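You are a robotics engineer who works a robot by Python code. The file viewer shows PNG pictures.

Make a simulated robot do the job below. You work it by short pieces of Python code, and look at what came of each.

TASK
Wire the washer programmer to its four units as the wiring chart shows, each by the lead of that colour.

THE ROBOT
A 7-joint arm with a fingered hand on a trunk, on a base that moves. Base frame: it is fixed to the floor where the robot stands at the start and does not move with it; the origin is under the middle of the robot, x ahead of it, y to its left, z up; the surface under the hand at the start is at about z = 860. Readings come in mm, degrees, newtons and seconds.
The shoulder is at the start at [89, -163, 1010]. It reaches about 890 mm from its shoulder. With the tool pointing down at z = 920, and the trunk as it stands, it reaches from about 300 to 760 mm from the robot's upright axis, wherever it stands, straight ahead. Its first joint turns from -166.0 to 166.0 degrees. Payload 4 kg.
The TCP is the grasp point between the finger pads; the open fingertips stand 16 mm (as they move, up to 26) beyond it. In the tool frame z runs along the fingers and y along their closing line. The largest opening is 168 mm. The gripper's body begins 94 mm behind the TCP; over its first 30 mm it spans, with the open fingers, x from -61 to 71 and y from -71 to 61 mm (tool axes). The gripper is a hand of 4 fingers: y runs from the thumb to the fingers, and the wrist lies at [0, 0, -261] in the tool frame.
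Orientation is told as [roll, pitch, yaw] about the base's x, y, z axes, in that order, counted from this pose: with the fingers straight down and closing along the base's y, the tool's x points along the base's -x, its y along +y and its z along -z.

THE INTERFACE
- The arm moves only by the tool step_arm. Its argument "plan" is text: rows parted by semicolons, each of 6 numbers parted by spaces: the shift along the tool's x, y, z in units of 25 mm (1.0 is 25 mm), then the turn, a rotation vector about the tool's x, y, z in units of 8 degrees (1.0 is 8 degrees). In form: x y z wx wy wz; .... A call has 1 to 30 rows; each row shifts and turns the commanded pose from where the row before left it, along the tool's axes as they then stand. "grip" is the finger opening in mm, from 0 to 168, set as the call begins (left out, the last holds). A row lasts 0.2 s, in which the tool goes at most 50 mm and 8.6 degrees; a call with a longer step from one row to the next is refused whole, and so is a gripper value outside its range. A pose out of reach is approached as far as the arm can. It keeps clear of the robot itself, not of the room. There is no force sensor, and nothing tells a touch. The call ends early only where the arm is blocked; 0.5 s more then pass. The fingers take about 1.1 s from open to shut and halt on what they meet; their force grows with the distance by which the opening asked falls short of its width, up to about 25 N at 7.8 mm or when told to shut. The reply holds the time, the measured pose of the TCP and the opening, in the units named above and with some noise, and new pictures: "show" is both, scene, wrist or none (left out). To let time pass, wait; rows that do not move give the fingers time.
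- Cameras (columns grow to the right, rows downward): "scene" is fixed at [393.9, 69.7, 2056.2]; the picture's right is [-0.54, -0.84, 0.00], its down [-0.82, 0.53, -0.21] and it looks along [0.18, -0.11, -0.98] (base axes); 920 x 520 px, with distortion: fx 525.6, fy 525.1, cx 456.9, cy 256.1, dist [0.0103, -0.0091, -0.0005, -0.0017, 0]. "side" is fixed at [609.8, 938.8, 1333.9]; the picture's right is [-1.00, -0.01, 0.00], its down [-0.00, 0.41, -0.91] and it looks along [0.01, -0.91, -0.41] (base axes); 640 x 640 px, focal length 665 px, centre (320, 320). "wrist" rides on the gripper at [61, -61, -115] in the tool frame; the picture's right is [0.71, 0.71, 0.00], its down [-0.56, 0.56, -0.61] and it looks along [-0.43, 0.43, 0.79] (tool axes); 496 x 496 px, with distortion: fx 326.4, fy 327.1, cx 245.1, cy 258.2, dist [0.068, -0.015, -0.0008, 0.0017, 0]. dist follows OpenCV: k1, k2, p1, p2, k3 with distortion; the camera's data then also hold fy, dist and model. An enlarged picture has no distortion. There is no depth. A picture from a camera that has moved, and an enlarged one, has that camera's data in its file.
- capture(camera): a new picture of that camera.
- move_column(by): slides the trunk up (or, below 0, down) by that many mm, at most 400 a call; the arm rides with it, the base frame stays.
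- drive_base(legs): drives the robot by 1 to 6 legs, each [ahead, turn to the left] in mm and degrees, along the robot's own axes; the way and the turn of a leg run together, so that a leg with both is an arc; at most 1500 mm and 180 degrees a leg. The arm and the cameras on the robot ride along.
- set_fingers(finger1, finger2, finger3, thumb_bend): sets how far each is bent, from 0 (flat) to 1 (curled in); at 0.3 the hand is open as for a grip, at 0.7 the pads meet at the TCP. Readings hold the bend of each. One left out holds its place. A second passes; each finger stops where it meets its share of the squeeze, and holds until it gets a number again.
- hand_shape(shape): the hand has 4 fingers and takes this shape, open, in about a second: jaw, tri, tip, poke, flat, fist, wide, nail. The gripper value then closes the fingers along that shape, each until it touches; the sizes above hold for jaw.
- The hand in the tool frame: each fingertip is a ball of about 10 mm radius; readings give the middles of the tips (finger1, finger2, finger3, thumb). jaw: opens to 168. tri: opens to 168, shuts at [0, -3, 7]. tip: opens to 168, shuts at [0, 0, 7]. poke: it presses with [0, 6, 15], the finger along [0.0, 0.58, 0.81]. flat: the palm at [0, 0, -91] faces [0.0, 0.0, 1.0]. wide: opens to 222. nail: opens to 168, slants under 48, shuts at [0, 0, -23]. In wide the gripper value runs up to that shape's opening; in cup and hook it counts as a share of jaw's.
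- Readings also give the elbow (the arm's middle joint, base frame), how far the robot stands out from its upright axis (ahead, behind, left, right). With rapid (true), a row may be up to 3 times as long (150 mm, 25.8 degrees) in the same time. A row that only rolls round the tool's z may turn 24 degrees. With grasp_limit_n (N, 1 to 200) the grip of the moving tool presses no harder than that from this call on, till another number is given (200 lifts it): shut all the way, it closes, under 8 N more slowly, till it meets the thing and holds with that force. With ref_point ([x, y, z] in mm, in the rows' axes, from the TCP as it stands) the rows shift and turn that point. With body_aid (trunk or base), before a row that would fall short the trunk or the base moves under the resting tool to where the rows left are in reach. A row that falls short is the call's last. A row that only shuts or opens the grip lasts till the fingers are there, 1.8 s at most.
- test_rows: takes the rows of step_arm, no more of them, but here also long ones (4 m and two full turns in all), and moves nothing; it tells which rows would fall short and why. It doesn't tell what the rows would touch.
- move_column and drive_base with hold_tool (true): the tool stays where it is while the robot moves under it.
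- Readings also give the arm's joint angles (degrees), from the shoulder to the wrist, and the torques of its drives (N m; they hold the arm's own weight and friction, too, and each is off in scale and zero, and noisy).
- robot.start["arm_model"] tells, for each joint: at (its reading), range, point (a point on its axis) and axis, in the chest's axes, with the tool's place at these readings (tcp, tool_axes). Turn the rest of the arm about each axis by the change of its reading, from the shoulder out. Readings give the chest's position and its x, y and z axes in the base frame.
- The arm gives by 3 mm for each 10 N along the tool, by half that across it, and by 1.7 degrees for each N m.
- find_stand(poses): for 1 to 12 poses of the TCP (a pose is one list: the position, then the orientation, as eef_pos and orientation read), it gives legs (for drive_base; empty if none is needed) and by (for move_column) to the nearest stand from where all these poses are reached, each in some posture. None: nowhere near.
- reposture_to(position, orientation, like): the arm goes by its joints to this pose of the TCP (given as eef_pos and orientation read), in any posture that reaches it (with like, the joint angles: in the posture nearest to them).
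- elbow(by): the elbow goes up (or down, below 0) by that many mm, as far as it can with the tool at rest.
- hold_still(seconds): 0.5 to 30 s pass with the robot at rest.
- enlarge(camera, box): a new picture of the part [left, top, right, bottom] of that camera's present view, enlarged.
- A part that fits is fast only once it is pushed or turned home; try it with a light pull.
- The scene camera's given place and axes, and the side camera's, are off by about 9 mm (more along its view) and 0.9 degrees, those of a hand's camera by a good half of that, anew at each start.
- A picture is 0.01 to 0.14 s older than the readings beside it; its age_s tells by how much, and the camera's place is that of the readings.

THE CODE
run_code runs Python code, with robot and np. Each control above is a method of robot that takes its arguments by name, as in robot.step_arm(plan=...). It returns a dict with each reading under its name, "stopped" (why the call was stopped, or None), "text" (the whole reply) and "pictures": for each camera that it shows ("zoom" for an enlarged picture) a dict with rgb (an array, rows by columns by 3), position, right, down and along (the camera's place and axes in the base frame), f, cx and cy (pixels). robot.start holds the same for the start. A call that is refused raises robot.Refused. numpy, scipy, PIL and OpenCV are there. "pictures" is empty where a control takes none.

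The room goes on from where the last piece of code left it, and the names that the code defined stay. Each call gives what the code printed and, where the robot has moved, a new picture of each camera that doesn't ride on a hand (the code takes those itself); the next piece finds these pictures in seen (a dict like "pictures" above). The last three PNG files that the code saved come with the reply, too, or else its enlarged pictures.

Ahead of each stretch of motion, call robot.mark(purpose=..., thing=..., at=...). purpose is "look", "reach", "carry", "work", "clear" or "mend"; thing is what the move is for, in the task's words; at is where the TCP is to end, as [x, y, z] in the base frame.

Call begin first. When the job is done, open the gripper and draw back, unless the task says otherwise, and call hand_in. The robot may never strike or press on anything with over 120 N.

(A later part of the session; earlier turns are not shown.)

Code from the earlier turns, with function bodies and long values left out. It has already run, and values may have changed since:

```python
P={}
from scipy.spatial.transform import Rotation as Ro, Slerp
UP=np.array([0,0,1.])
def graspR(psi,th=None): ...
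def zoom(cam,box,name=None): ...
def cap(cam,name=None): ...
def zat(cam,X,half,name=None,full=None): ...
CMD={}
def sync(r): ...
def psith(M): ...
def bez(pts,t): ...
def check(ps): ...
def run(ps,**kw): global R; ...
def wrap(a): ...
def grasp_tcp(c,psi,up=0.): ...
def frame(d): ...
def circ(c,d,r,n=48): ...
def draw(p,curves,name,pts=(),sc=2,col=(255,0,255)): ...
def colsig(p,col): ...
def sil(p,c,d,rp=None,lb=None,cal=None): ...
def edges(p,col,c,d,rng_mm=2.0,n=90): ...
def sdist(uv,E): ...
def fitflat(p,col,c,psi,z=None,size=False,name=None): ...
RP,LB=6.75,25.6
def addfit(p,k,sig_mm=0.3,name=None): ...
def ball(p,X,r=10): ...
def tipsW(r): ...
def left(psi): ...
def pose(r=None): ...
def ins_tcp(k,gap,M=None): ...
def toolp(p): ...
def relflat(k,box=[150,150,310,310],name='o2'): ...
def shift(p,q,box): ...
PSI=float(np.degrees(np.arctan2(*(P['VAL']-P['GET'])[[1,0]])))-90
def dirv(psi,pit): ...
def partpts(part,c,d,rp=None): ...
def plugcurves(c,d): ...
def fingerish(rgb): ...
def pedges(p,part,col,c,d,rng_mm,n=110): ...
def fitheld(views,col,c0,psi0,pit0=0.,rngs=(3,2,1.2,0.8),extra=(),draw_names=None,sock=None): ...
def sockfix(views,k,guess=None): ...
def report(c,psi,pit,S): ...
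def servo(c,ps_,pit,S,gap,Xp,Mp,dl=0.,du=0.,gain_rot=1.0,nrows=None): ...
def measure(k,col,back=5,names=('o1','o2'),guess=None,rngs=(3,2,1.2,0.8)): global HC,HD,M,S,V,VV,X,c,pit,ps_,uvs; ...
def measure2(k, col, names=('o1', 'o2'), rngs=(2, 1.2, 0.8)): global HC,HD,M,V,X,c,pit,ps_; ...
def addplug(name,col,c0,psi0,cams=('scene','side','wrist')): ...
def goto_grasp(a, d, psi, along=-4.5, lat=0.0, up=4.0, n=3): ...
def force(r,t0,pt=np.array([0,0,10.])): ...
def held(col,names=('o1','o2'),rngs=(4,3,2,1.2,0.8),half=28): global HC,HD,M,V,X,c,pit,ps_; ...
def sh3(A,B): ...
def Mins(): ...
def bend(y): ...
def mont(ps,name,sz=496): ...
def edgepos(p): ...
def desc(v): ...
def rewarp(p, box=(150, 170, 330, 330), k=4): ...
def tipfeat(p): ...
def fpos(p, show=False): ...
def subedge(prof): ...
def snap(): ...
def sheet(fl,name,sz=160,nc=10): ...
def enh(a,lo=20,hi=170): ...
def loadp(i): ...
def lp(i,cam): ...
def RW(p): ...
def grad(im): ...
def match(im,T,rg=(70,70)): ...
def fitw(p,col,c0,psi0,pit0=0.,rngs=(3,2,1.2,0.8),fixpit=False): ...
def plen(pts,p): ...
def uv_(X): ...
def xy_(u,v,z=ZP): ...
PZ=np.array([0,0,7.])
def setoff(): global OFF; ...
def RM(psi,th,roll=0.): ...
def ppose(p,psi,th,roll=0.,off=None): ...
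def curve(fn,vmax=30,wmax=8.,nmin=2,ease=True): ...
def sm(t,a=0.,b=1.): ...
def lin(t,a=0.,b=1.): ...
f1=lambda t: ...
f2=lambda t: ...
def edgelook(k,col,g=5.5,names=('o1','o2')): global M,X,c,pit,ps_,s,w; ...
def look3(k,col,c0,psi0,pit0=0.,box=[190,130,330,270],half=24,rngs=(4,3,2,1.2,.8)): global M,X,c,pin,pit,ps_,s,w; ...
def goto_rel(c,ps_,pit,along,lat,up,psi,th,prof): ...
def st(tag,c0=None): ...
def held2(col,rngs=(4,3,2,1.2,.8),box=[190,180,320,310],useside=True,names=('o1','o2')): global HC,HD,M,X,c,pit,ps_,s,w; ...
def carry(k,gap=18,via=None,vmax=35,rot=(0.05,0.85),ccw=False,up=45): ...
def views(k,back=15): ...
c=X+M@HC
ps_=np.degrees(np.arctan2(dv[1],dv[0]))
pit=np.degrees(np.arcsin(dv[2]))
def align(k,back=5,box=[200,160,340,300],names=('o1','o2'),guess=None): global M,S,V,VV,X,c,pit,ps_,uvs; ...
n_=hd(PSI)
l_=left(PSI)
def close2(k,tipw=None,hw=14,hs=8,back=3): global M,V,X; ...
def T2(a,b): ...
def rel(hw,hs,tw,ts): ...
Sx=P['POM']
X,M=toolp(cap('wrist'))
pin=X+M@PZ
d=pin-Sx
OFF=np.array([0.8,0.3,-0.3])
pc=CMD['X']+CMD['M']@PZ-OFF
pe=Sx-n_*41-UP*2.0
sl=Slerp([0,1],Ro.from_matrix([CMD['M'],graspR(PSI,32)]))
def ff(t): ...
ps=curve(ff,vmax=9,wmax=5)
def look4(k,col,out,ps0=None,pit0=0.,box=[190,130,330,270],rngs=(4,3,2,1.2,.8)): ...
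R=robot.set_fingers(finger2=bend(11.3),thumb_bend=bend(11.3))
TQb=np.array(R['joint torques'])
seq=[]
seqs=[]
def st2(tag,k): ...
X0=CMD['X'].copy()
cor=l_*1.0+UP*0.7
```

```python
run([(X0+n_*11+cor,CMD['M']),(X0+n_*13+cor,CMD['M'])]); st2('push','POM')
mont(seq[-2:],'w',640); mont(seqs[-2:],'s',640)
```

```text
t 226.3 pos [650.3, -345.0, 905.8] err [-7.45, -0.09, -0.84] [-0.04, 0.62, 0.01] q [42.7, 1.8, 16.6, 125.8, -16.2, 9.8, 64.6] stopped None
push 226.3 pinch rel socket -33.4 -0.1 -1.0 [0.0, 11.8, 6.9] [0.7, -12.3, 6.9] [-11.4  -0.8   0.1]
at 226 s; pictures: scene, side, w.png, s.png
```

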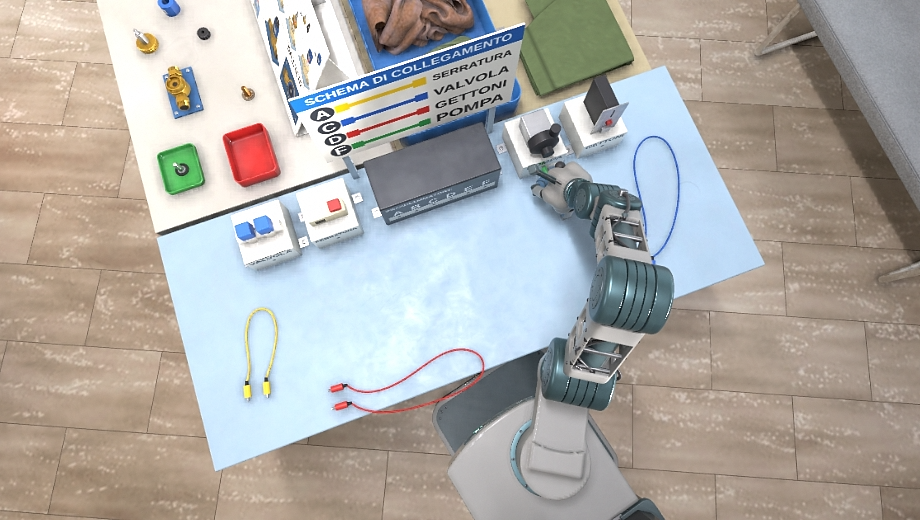

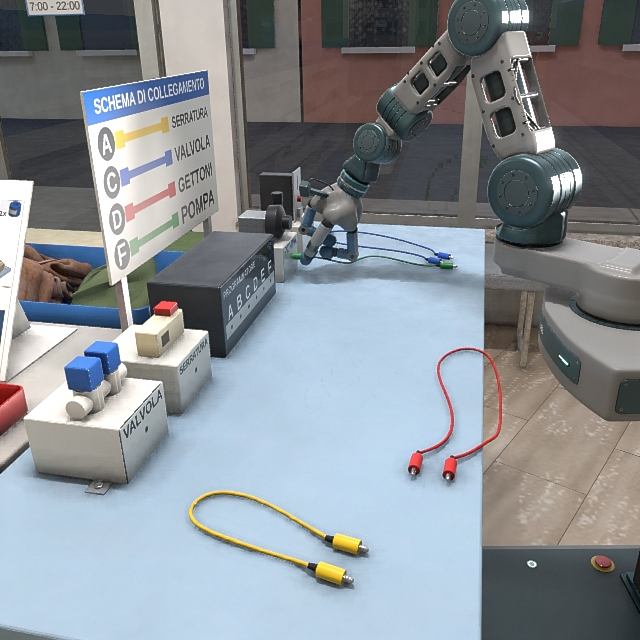

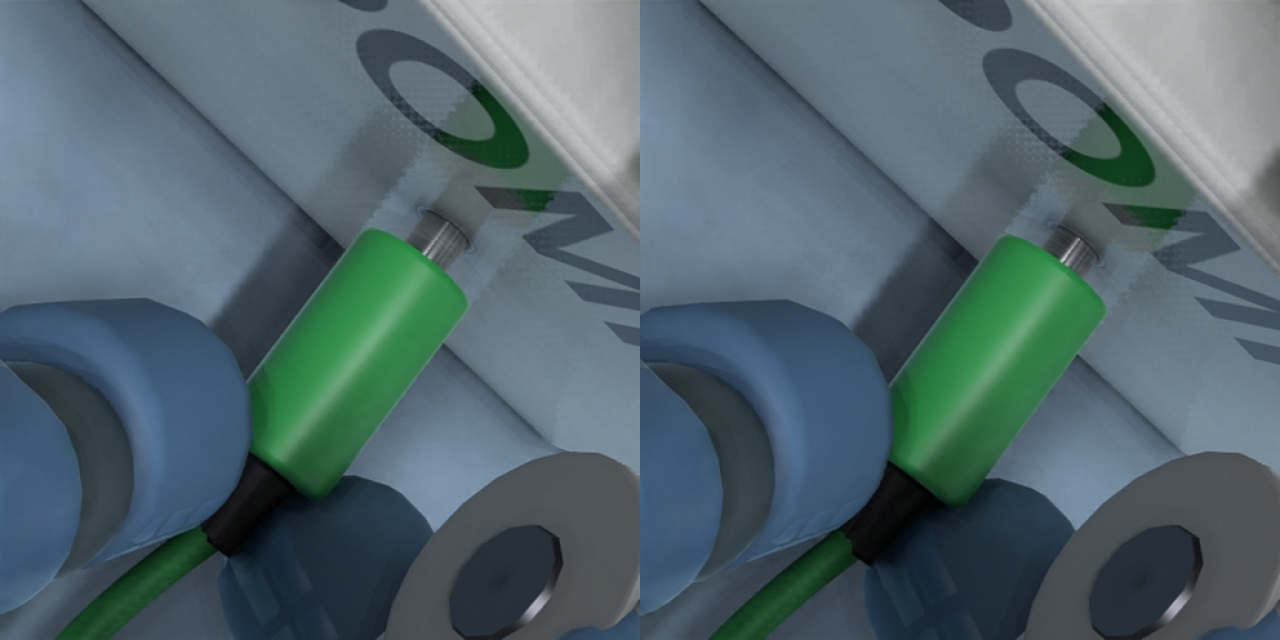

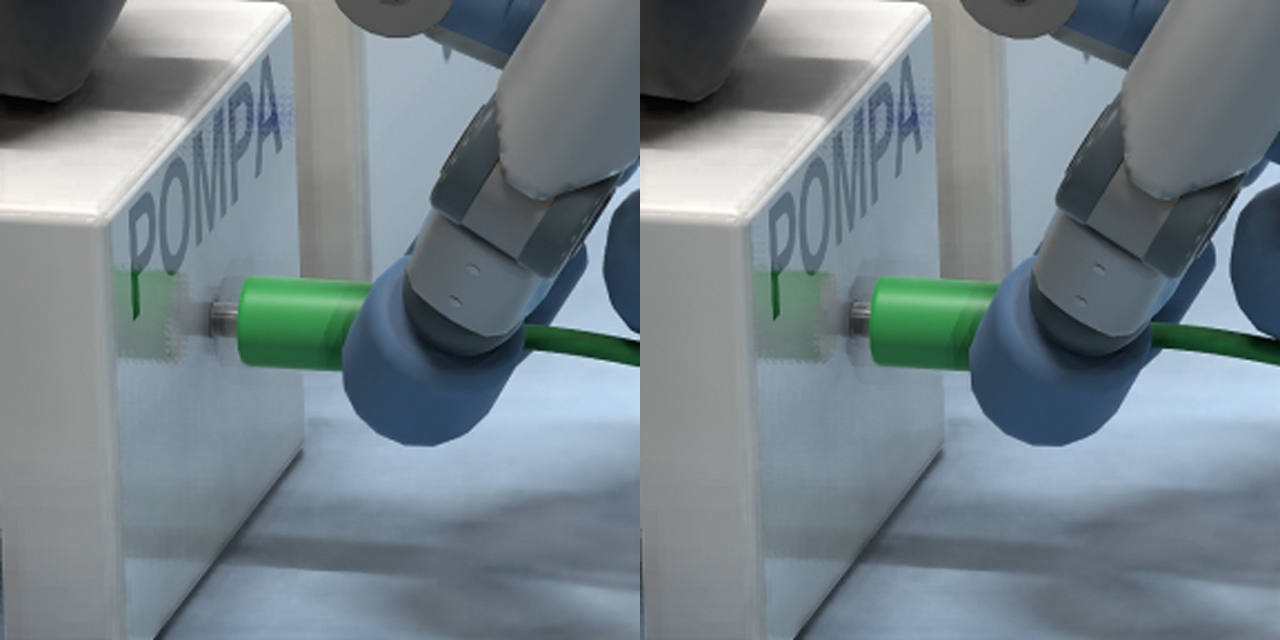

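```python
run([(X0+n_*15.5+cor,CMD['M']),(X0+n_*18+cor,CMD['M']),(X0+n_*20+cor,CMD['M'])]); st2('push','POM')
mont(seq[-2:],'w',640); mont(seqs[-2:],'s',640)
```

```text
t 227.1 pos [661.4, -345.9, 907.0] err [-3.18, 0.51, 0.36] [-0.18, 0.35, 0.06] q [42.2, 1.7, 17.8, 123.9, -16.0, 10.0, 65.3] stopped None
push 227.1 pinch rel socket -22.1 -0.4 -1.0 [-0.4, 15.9, 8.0] [1.1, -14.6, 8.3] [-4.5 -0.3  0.9]
at 227 s; pictures: scene, side, w.png, s.png
```

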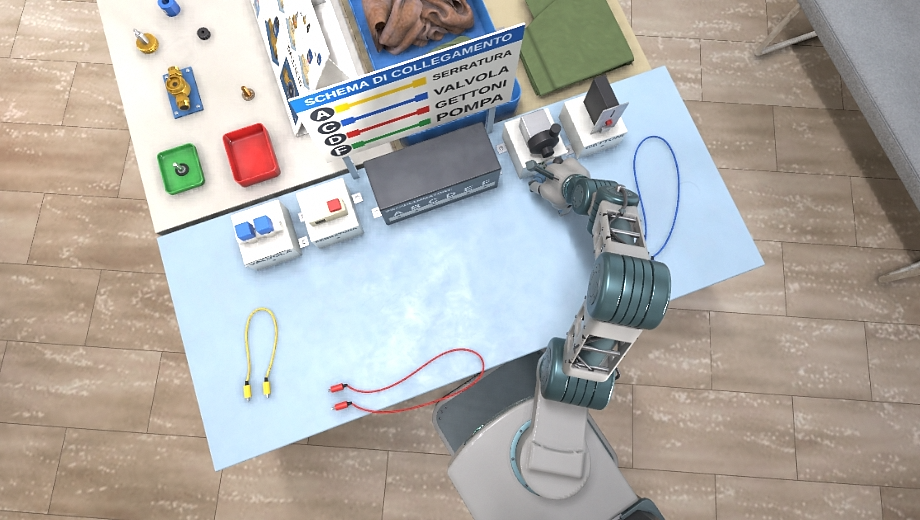

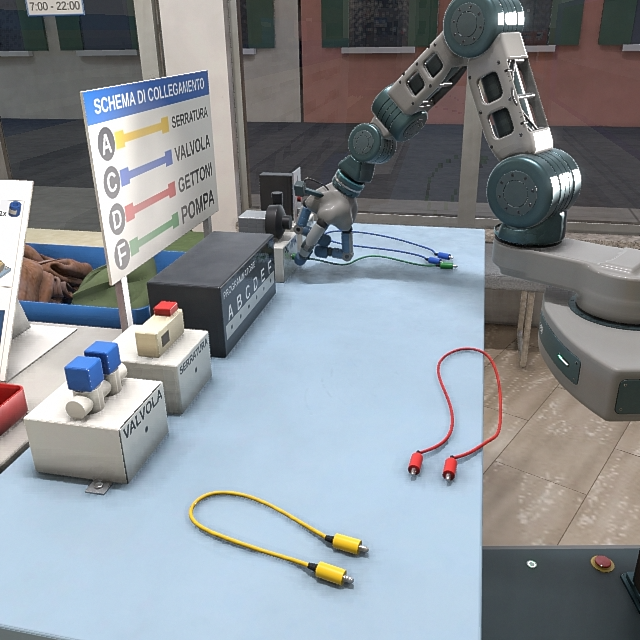

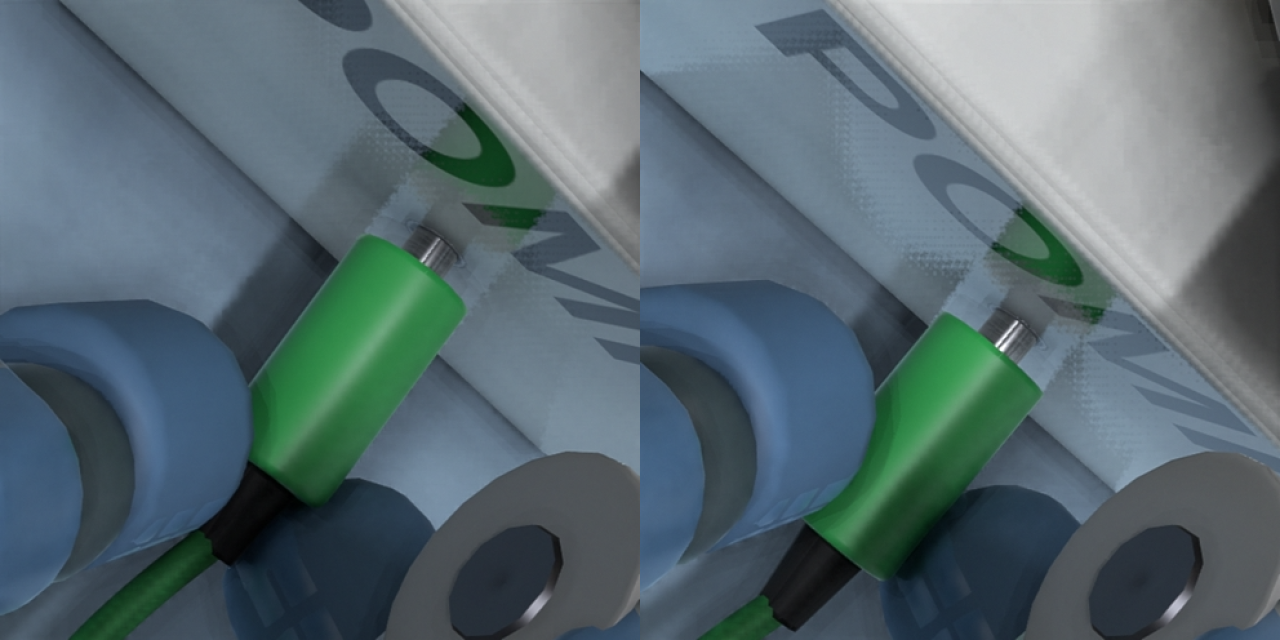

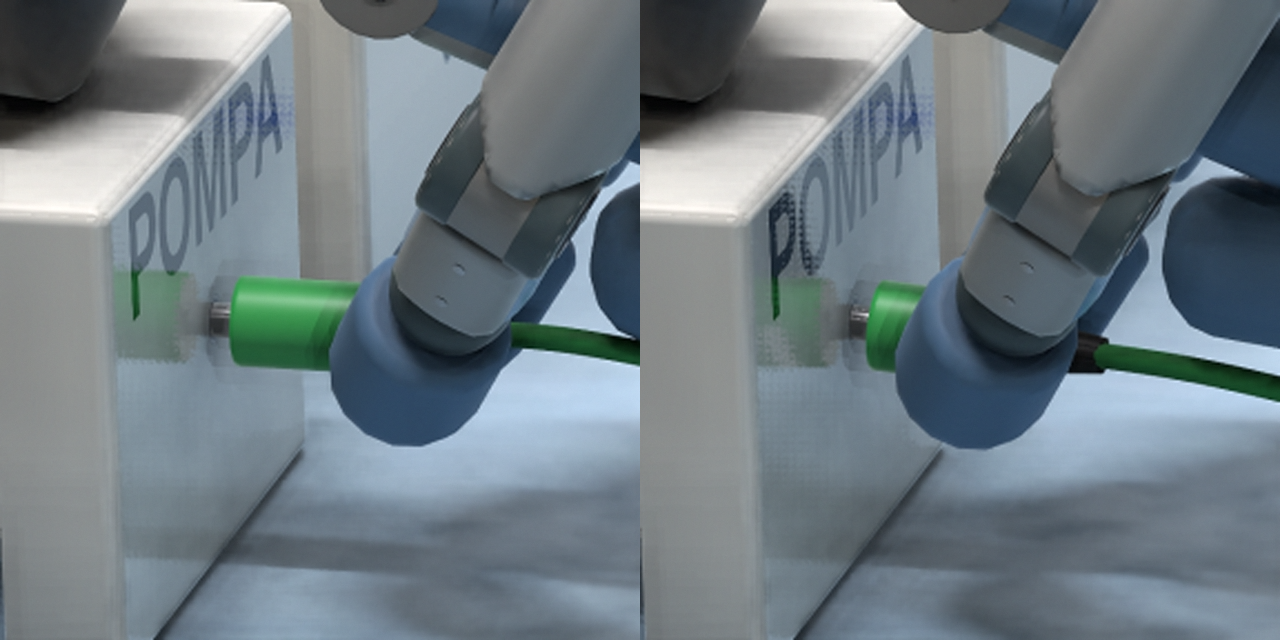

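```python
run([(X0+n_*18+cor,CMD['M'])],grasp_limit_n=20)
R=robot.set_fingers(finger2=0.74,thumb_bend=0.74); st2('sq','POM')
R=robot.hold_still(seconds=0.5); st2('sq','POM')
mont(seq[-2:],'w',640); mont(seqs[-2:],'s',640)
```

```text
t 228.0 pos [661.3, -345.7, 907.2] err [-1.33, 0.28, 0.56] [-0.23, 0.15, 0.36] q [42.2, 1.7, 17.6, 124.2, -16.2, 9.7, 65.0] stopped None
sq 228.8 pinch rel socket -24.0 0.6 -0.5 [-0.6, 17.8, 8.4] [-0.2, -9.4, 7.5] [-0.9  3.5  1.8]
sq 229.3 pinch rel socket -23.9 0.6 -0.5 [-0.6, 17.8, 8.4] [-0.2, -9.4, 7.5] [-0.7  3.6  1.8]
at 229 s; pictures: scene, side, w.png, s.png
```

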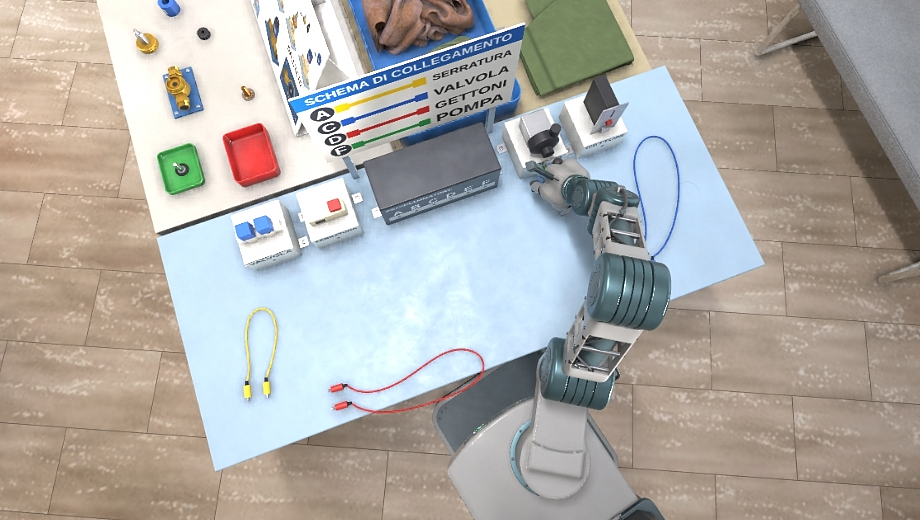

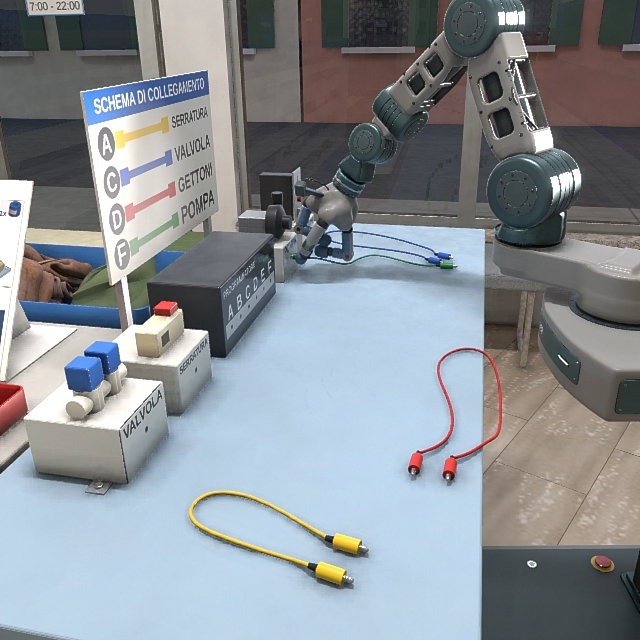

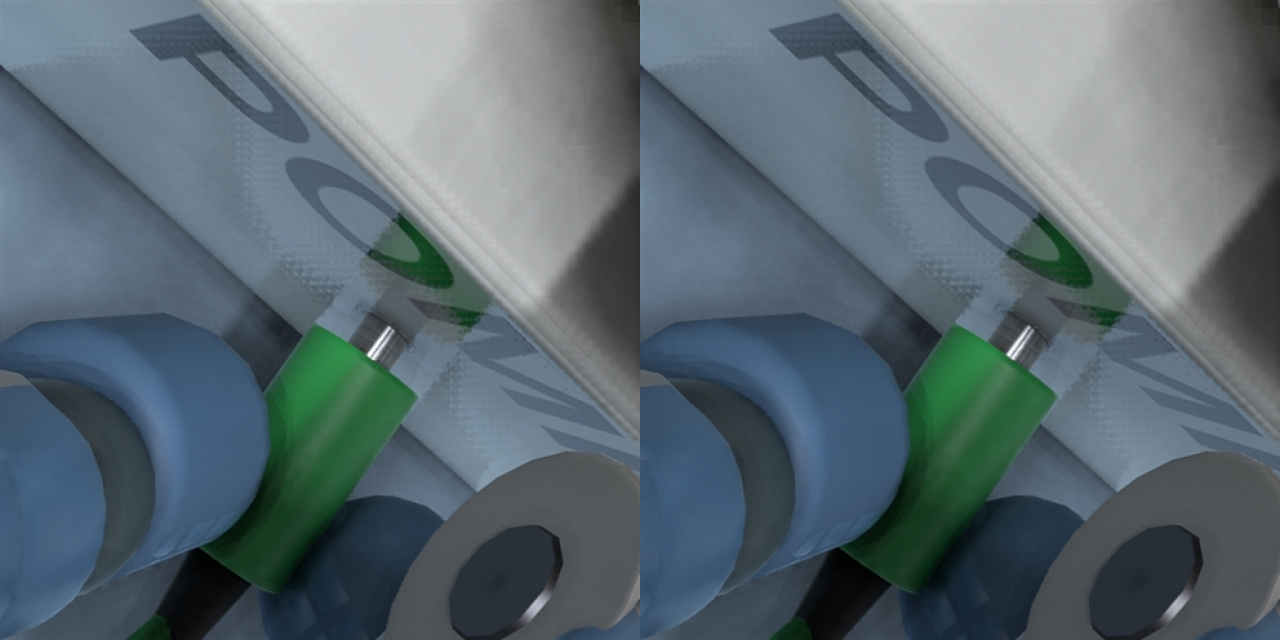

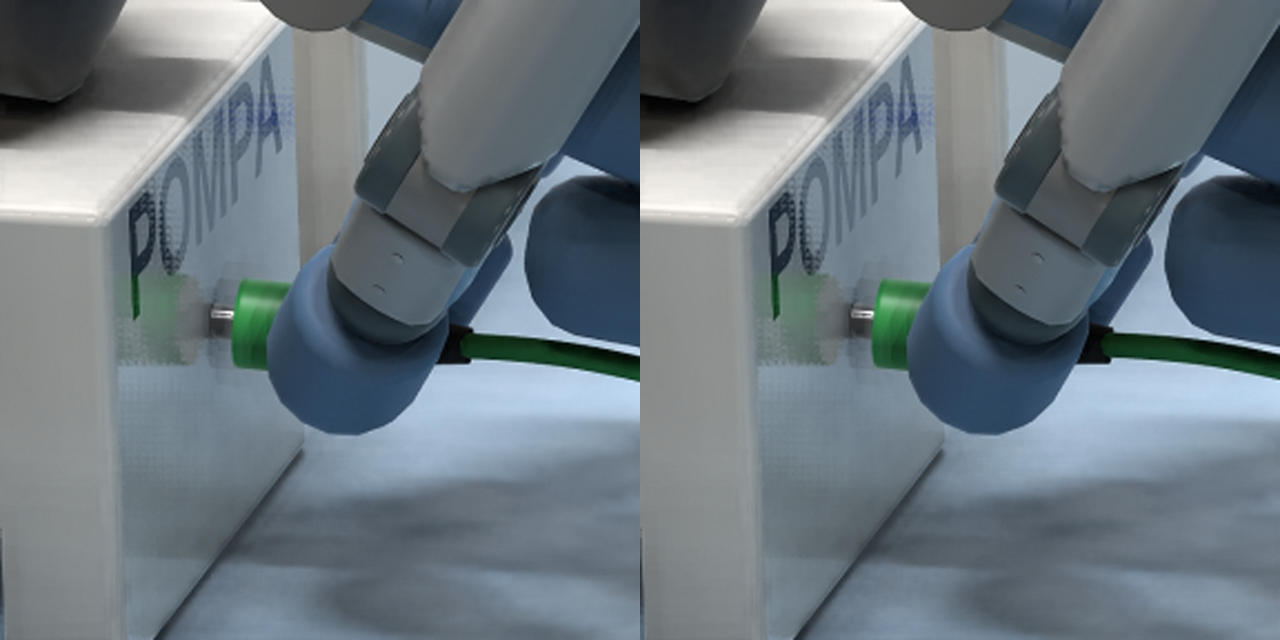

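```python
cor=cor+l_*3.3+UP*0.6
run([(X0+n_*20+cor,CMD['M']),(X0+n_*23+cor,CMD['M']),(X0+n_*26+cor,CMD['M'])]); st2('push','POM')
mont(seq[-2:],'w',640); mont(seqs[-2:],'s',640)
```

```text
t 230.2 pos [662.6, -343.6, 907.1] err [-8.55, 0.88, -0.14] [0.05, 0.6, -0.14] q [41.6, 1.7, 17.9, 123.6, -15.6, 10.4, 65.8] stopped None
push 230.2 pinch rel socket -22.0 3.4 -0.7 [-0.6, 17.8, 8.4] [0.0, -8.9, 5.8] [-14.8   1.8   4.2]
at 230 s; pictures: scene, side, w.png, s.png
```

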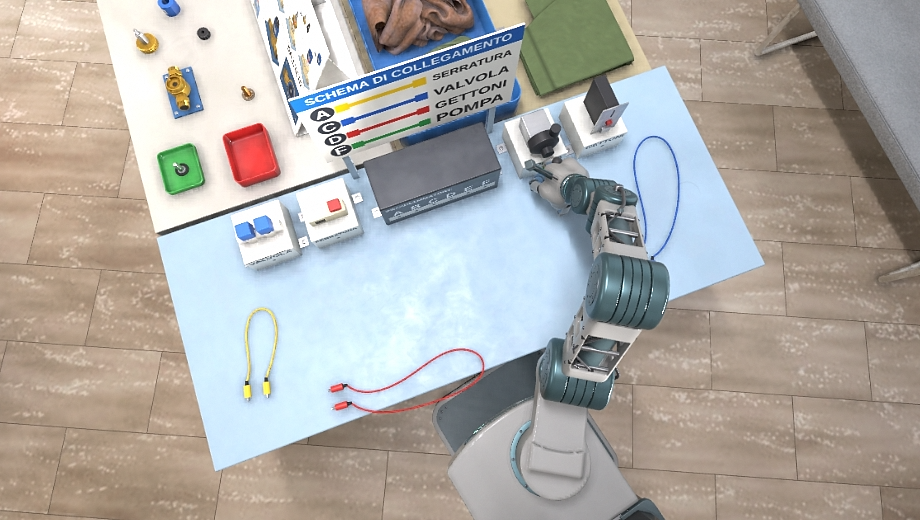

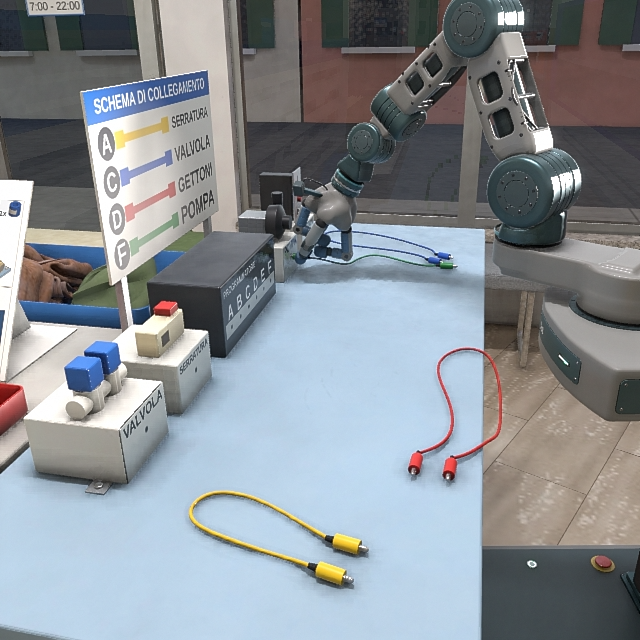

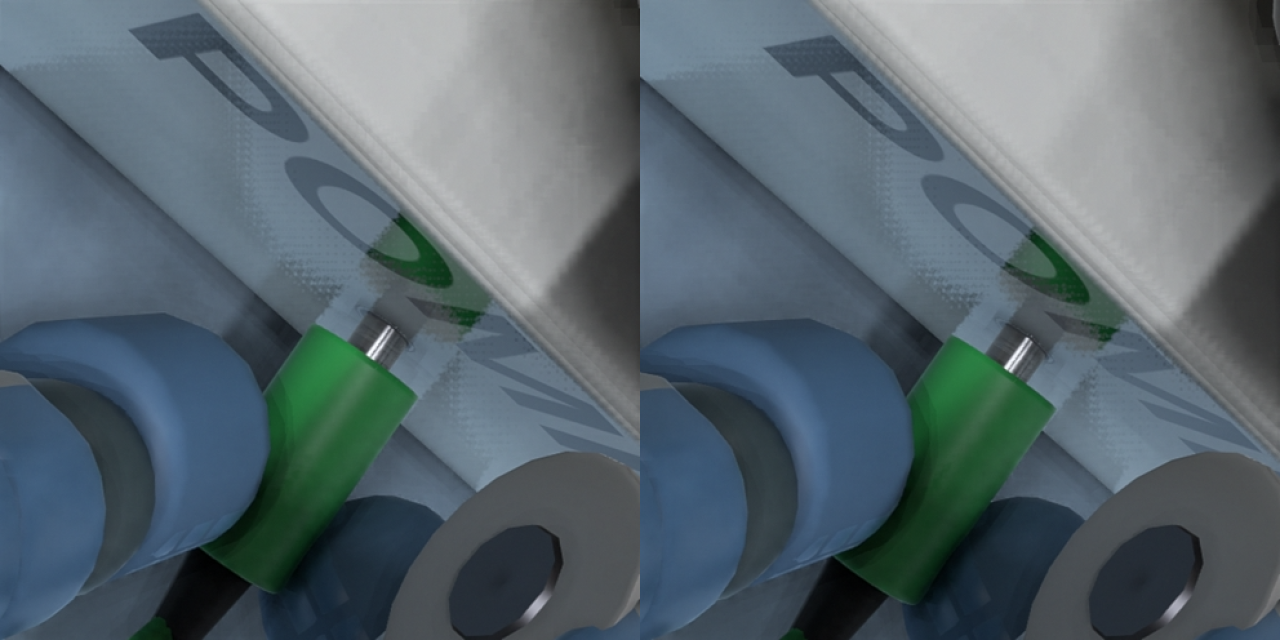

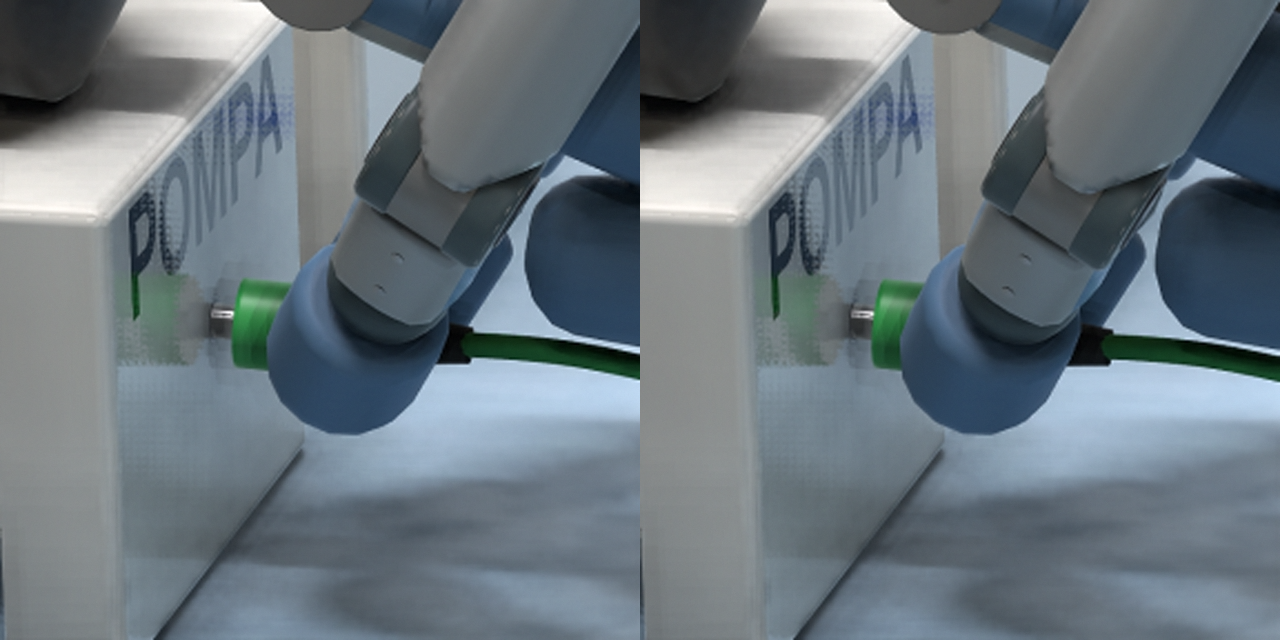

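```python
cor=cor+l_*0.9+UP*1.8
run([(X0+n_*26+cor,CMD['M']),(X0+n_*27+cor,CMD['M'])]); st2('push','POM')
mont(seq[-2:],'w',640); mont(seqs[-2:],'s',640)
```

```text
t 230.9 pos [663.5, -344.4, 908.1] err [-8.82, -0.59, -0.93] [0.07, 0.7, -0.24] q [41.4, 1.7, 17.8, 123.3, -15.4, 10.8, 66.1] stopped None
push 230.9 pinch rel socket -19.8 2.1 0.8 [0.6, 19.3, 9.1] [0.5, -8.1, 5.4] [-14.4   0.4   1.9]
at 231 s; pictures: scene, side, w.png, s.png
```

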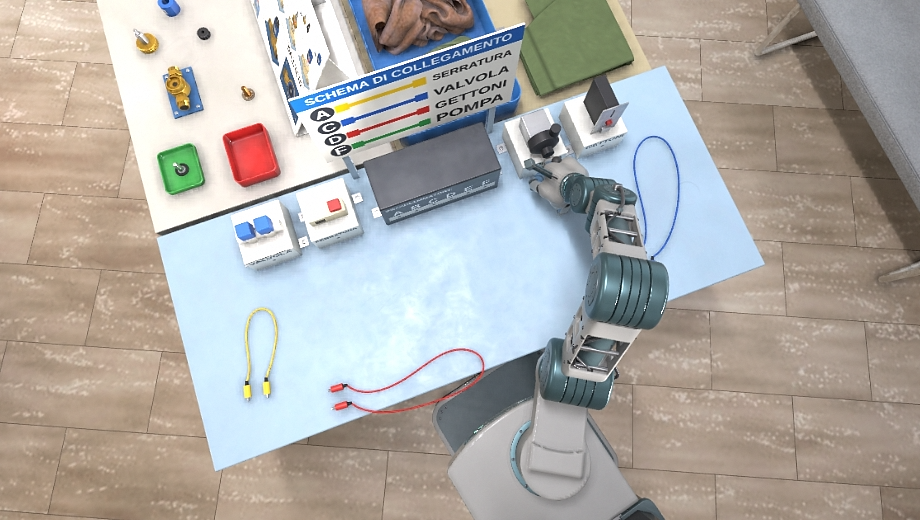

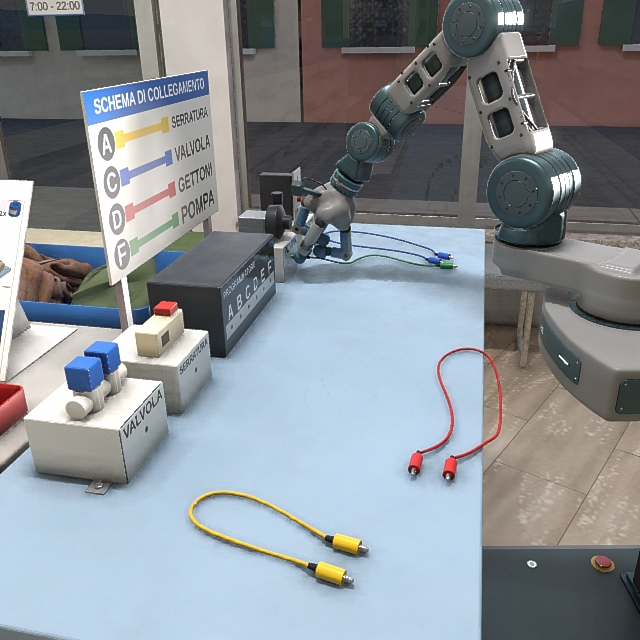

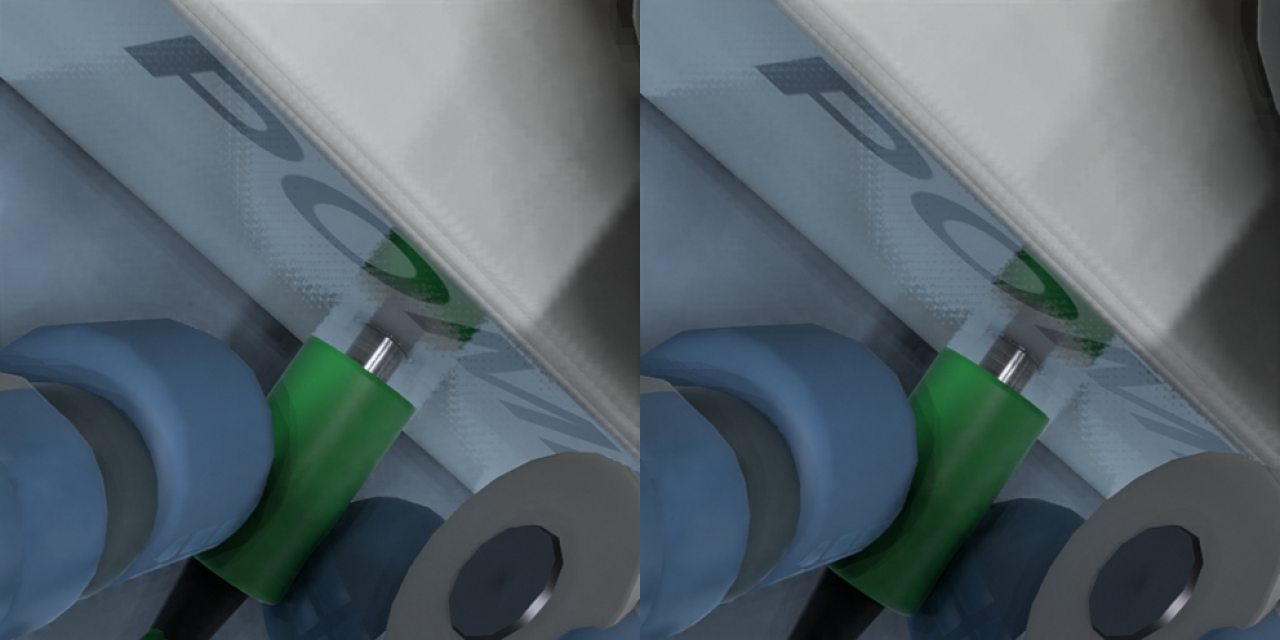

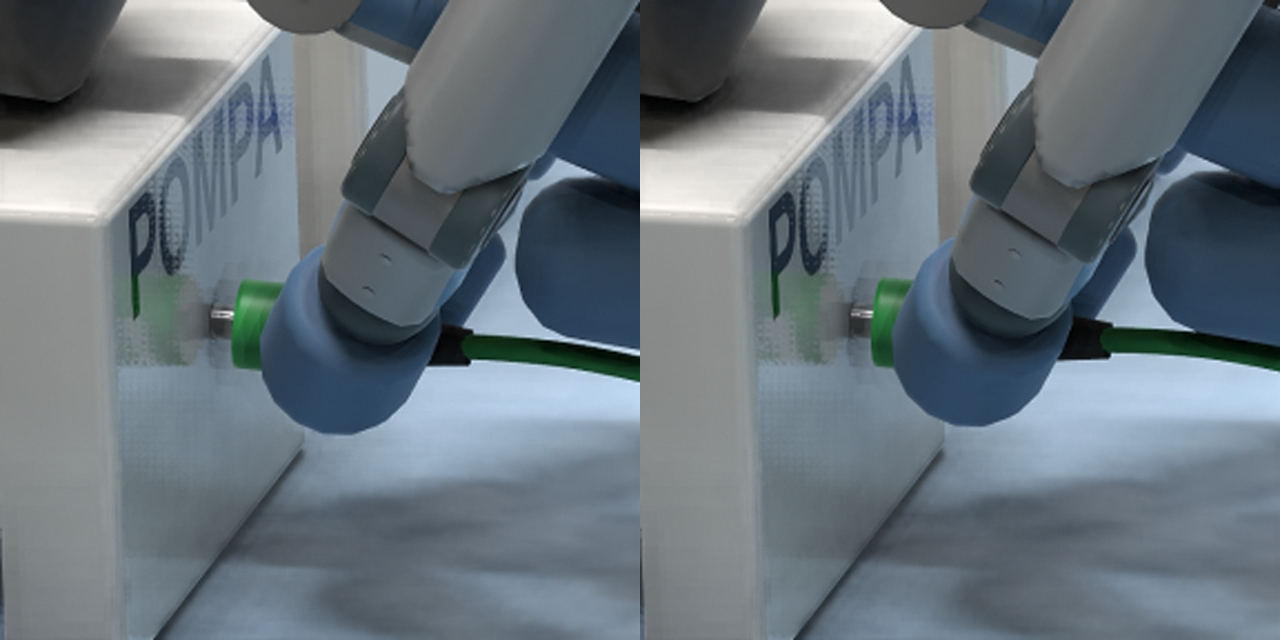

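```python
run([(X0+n_*22+cor,CMD['M']),(X0+n_*19.5+cor,CMD['M'])],grasp_limit_n=25); st2('unload','POM')
R=robot.set_fingers(finger2=bend(22),thumb_bend=bend(16)); st2('open','POM')
cor=l_*1.0+UP*1.2
robot.mark(purpose='reach',thing='rear of the green plug',at=(X0+n_*3+cor).round().tolist())
run([(X0+n_*15+cor+l_*3,CMD['M']),(X0+n_*7+cor+l_*1,CMD['M']),(X0+n_*2+cor,CMD['M'])])
R=robot.set_fingers(finger2=bend(11.0),thumb_bend=bend(11.0)); TQb=np.array(R['joint torques']); st2('fork','POM')
mont(seq[-2:],'w',640); mont(seqs[-2:],'s',640)
```

```text
t 231.7 pos [662.4, -342.0, 909.1] err [-2.6, 0.2, 0.06] [-0.39, 0.19, -0.05] q [41.7, 1.8, 17.0, 124.4, -15.8, 10.0, 65.6] stopped None
unload 231.7 pinch rel socket -21.4 4.3 1.7 [-0.1, 18.7, 10.3] [0.5, -8.1, 5.4] [ 1.6 -2.4 -3. ]
open 232.6 pinch rel socket -22.6 4.0 1.6 [-0.2, 23.3, 7.9] [-0.5, -17.7, 7.2] [ 0.2  0.1 -0.3]
t 233.6 pos [644.7, -344.2, 905.2] err [-2.3, -1.66, -1.94] [-0.21, 0.25, 0.16] q [43.1, 2.2, 15.3, 127.8, -16.7, 8.7, 63.7] stopped None
fork 234.9 pinch rel socket -39.6 -0.8 -1.2 [0.4, 11.6, 7.0] [-0.3, -11.9, 7.0] [0. 0. 0.]
at 235 s; pictures: scene, side, w.png, s.png
```

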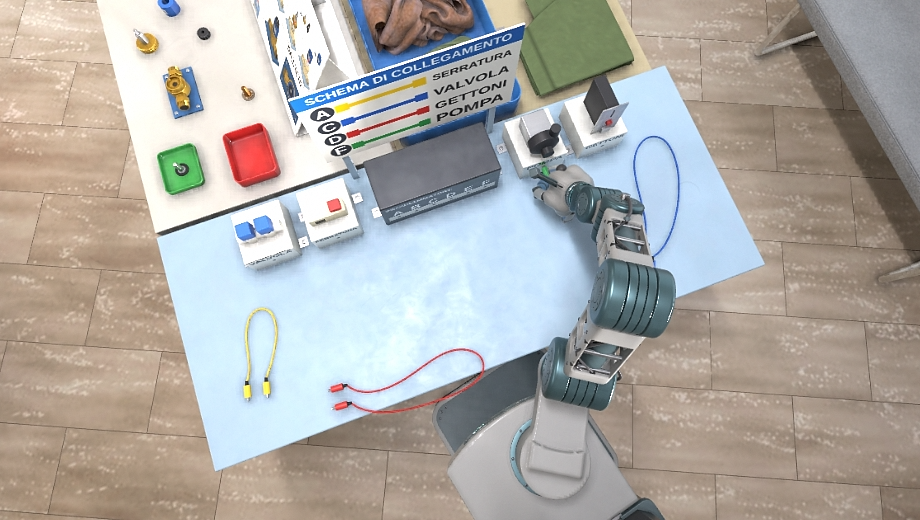

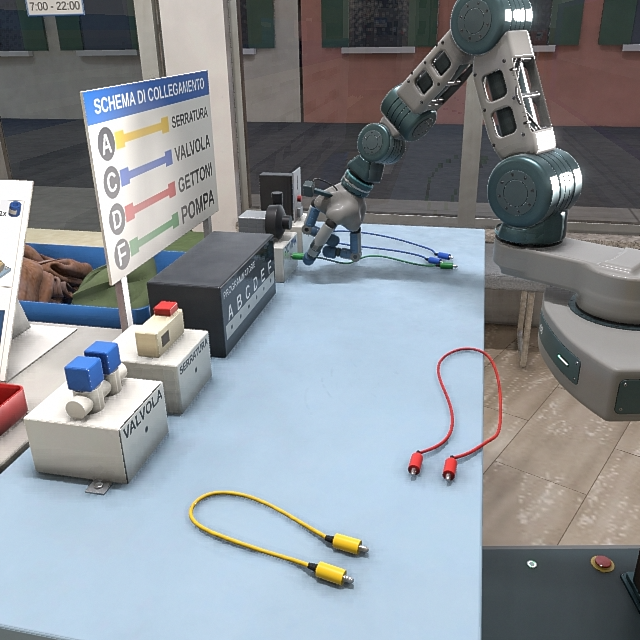

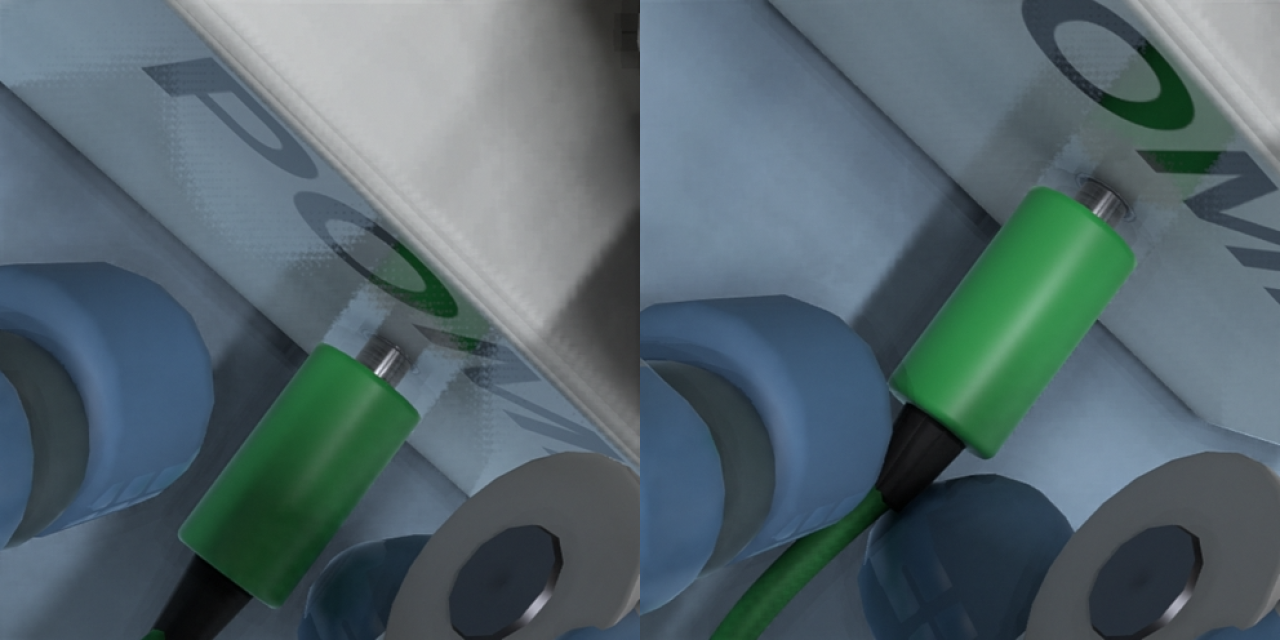

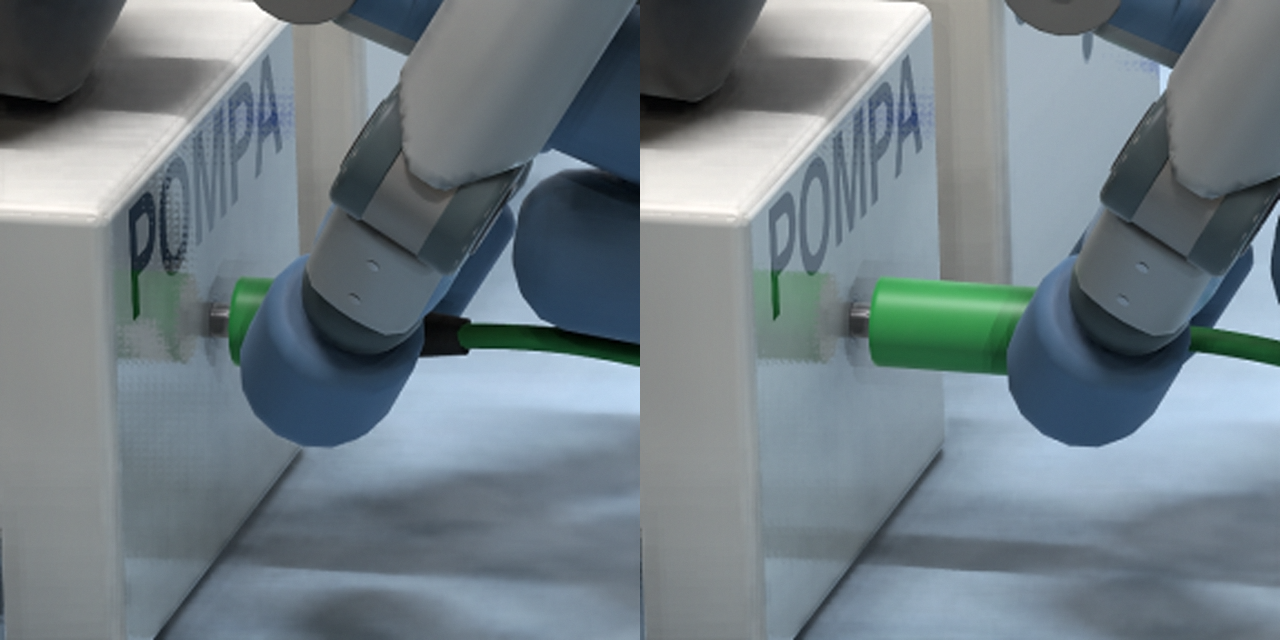

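```python
cor=cor+UP*0.7+l_*0.4
robot.mark(purpose='work',thing='green plug into POMPA',at=(X0+n_*10+cor).round().tolist())
run([(X0+n_*t+cor,CMD['M']) for t in (5,9,13,16,18)]); st2('push','POM')
mont(seq[-2:],'w',640); mont(seqs[-2:],'s',640)
```

```text
t 236.6 pos [655.4, -345.2, 907.6] err [-7.32, 0.39, -0.24] [-0.12, 0.64, -0.04] q [42.1, 2.2, 17.0, 124.7, -16.1, 10.4, 65.0] stopped None
push 236.6 pinch rel socket -29.3 -1.2 0.0 [0.4, 12.6, 8.8] [-0.1, -11.0, 6.8] [-14.4   0.6   2.4]
at 237 s; pictures: scene, side, w.png, s.png
```

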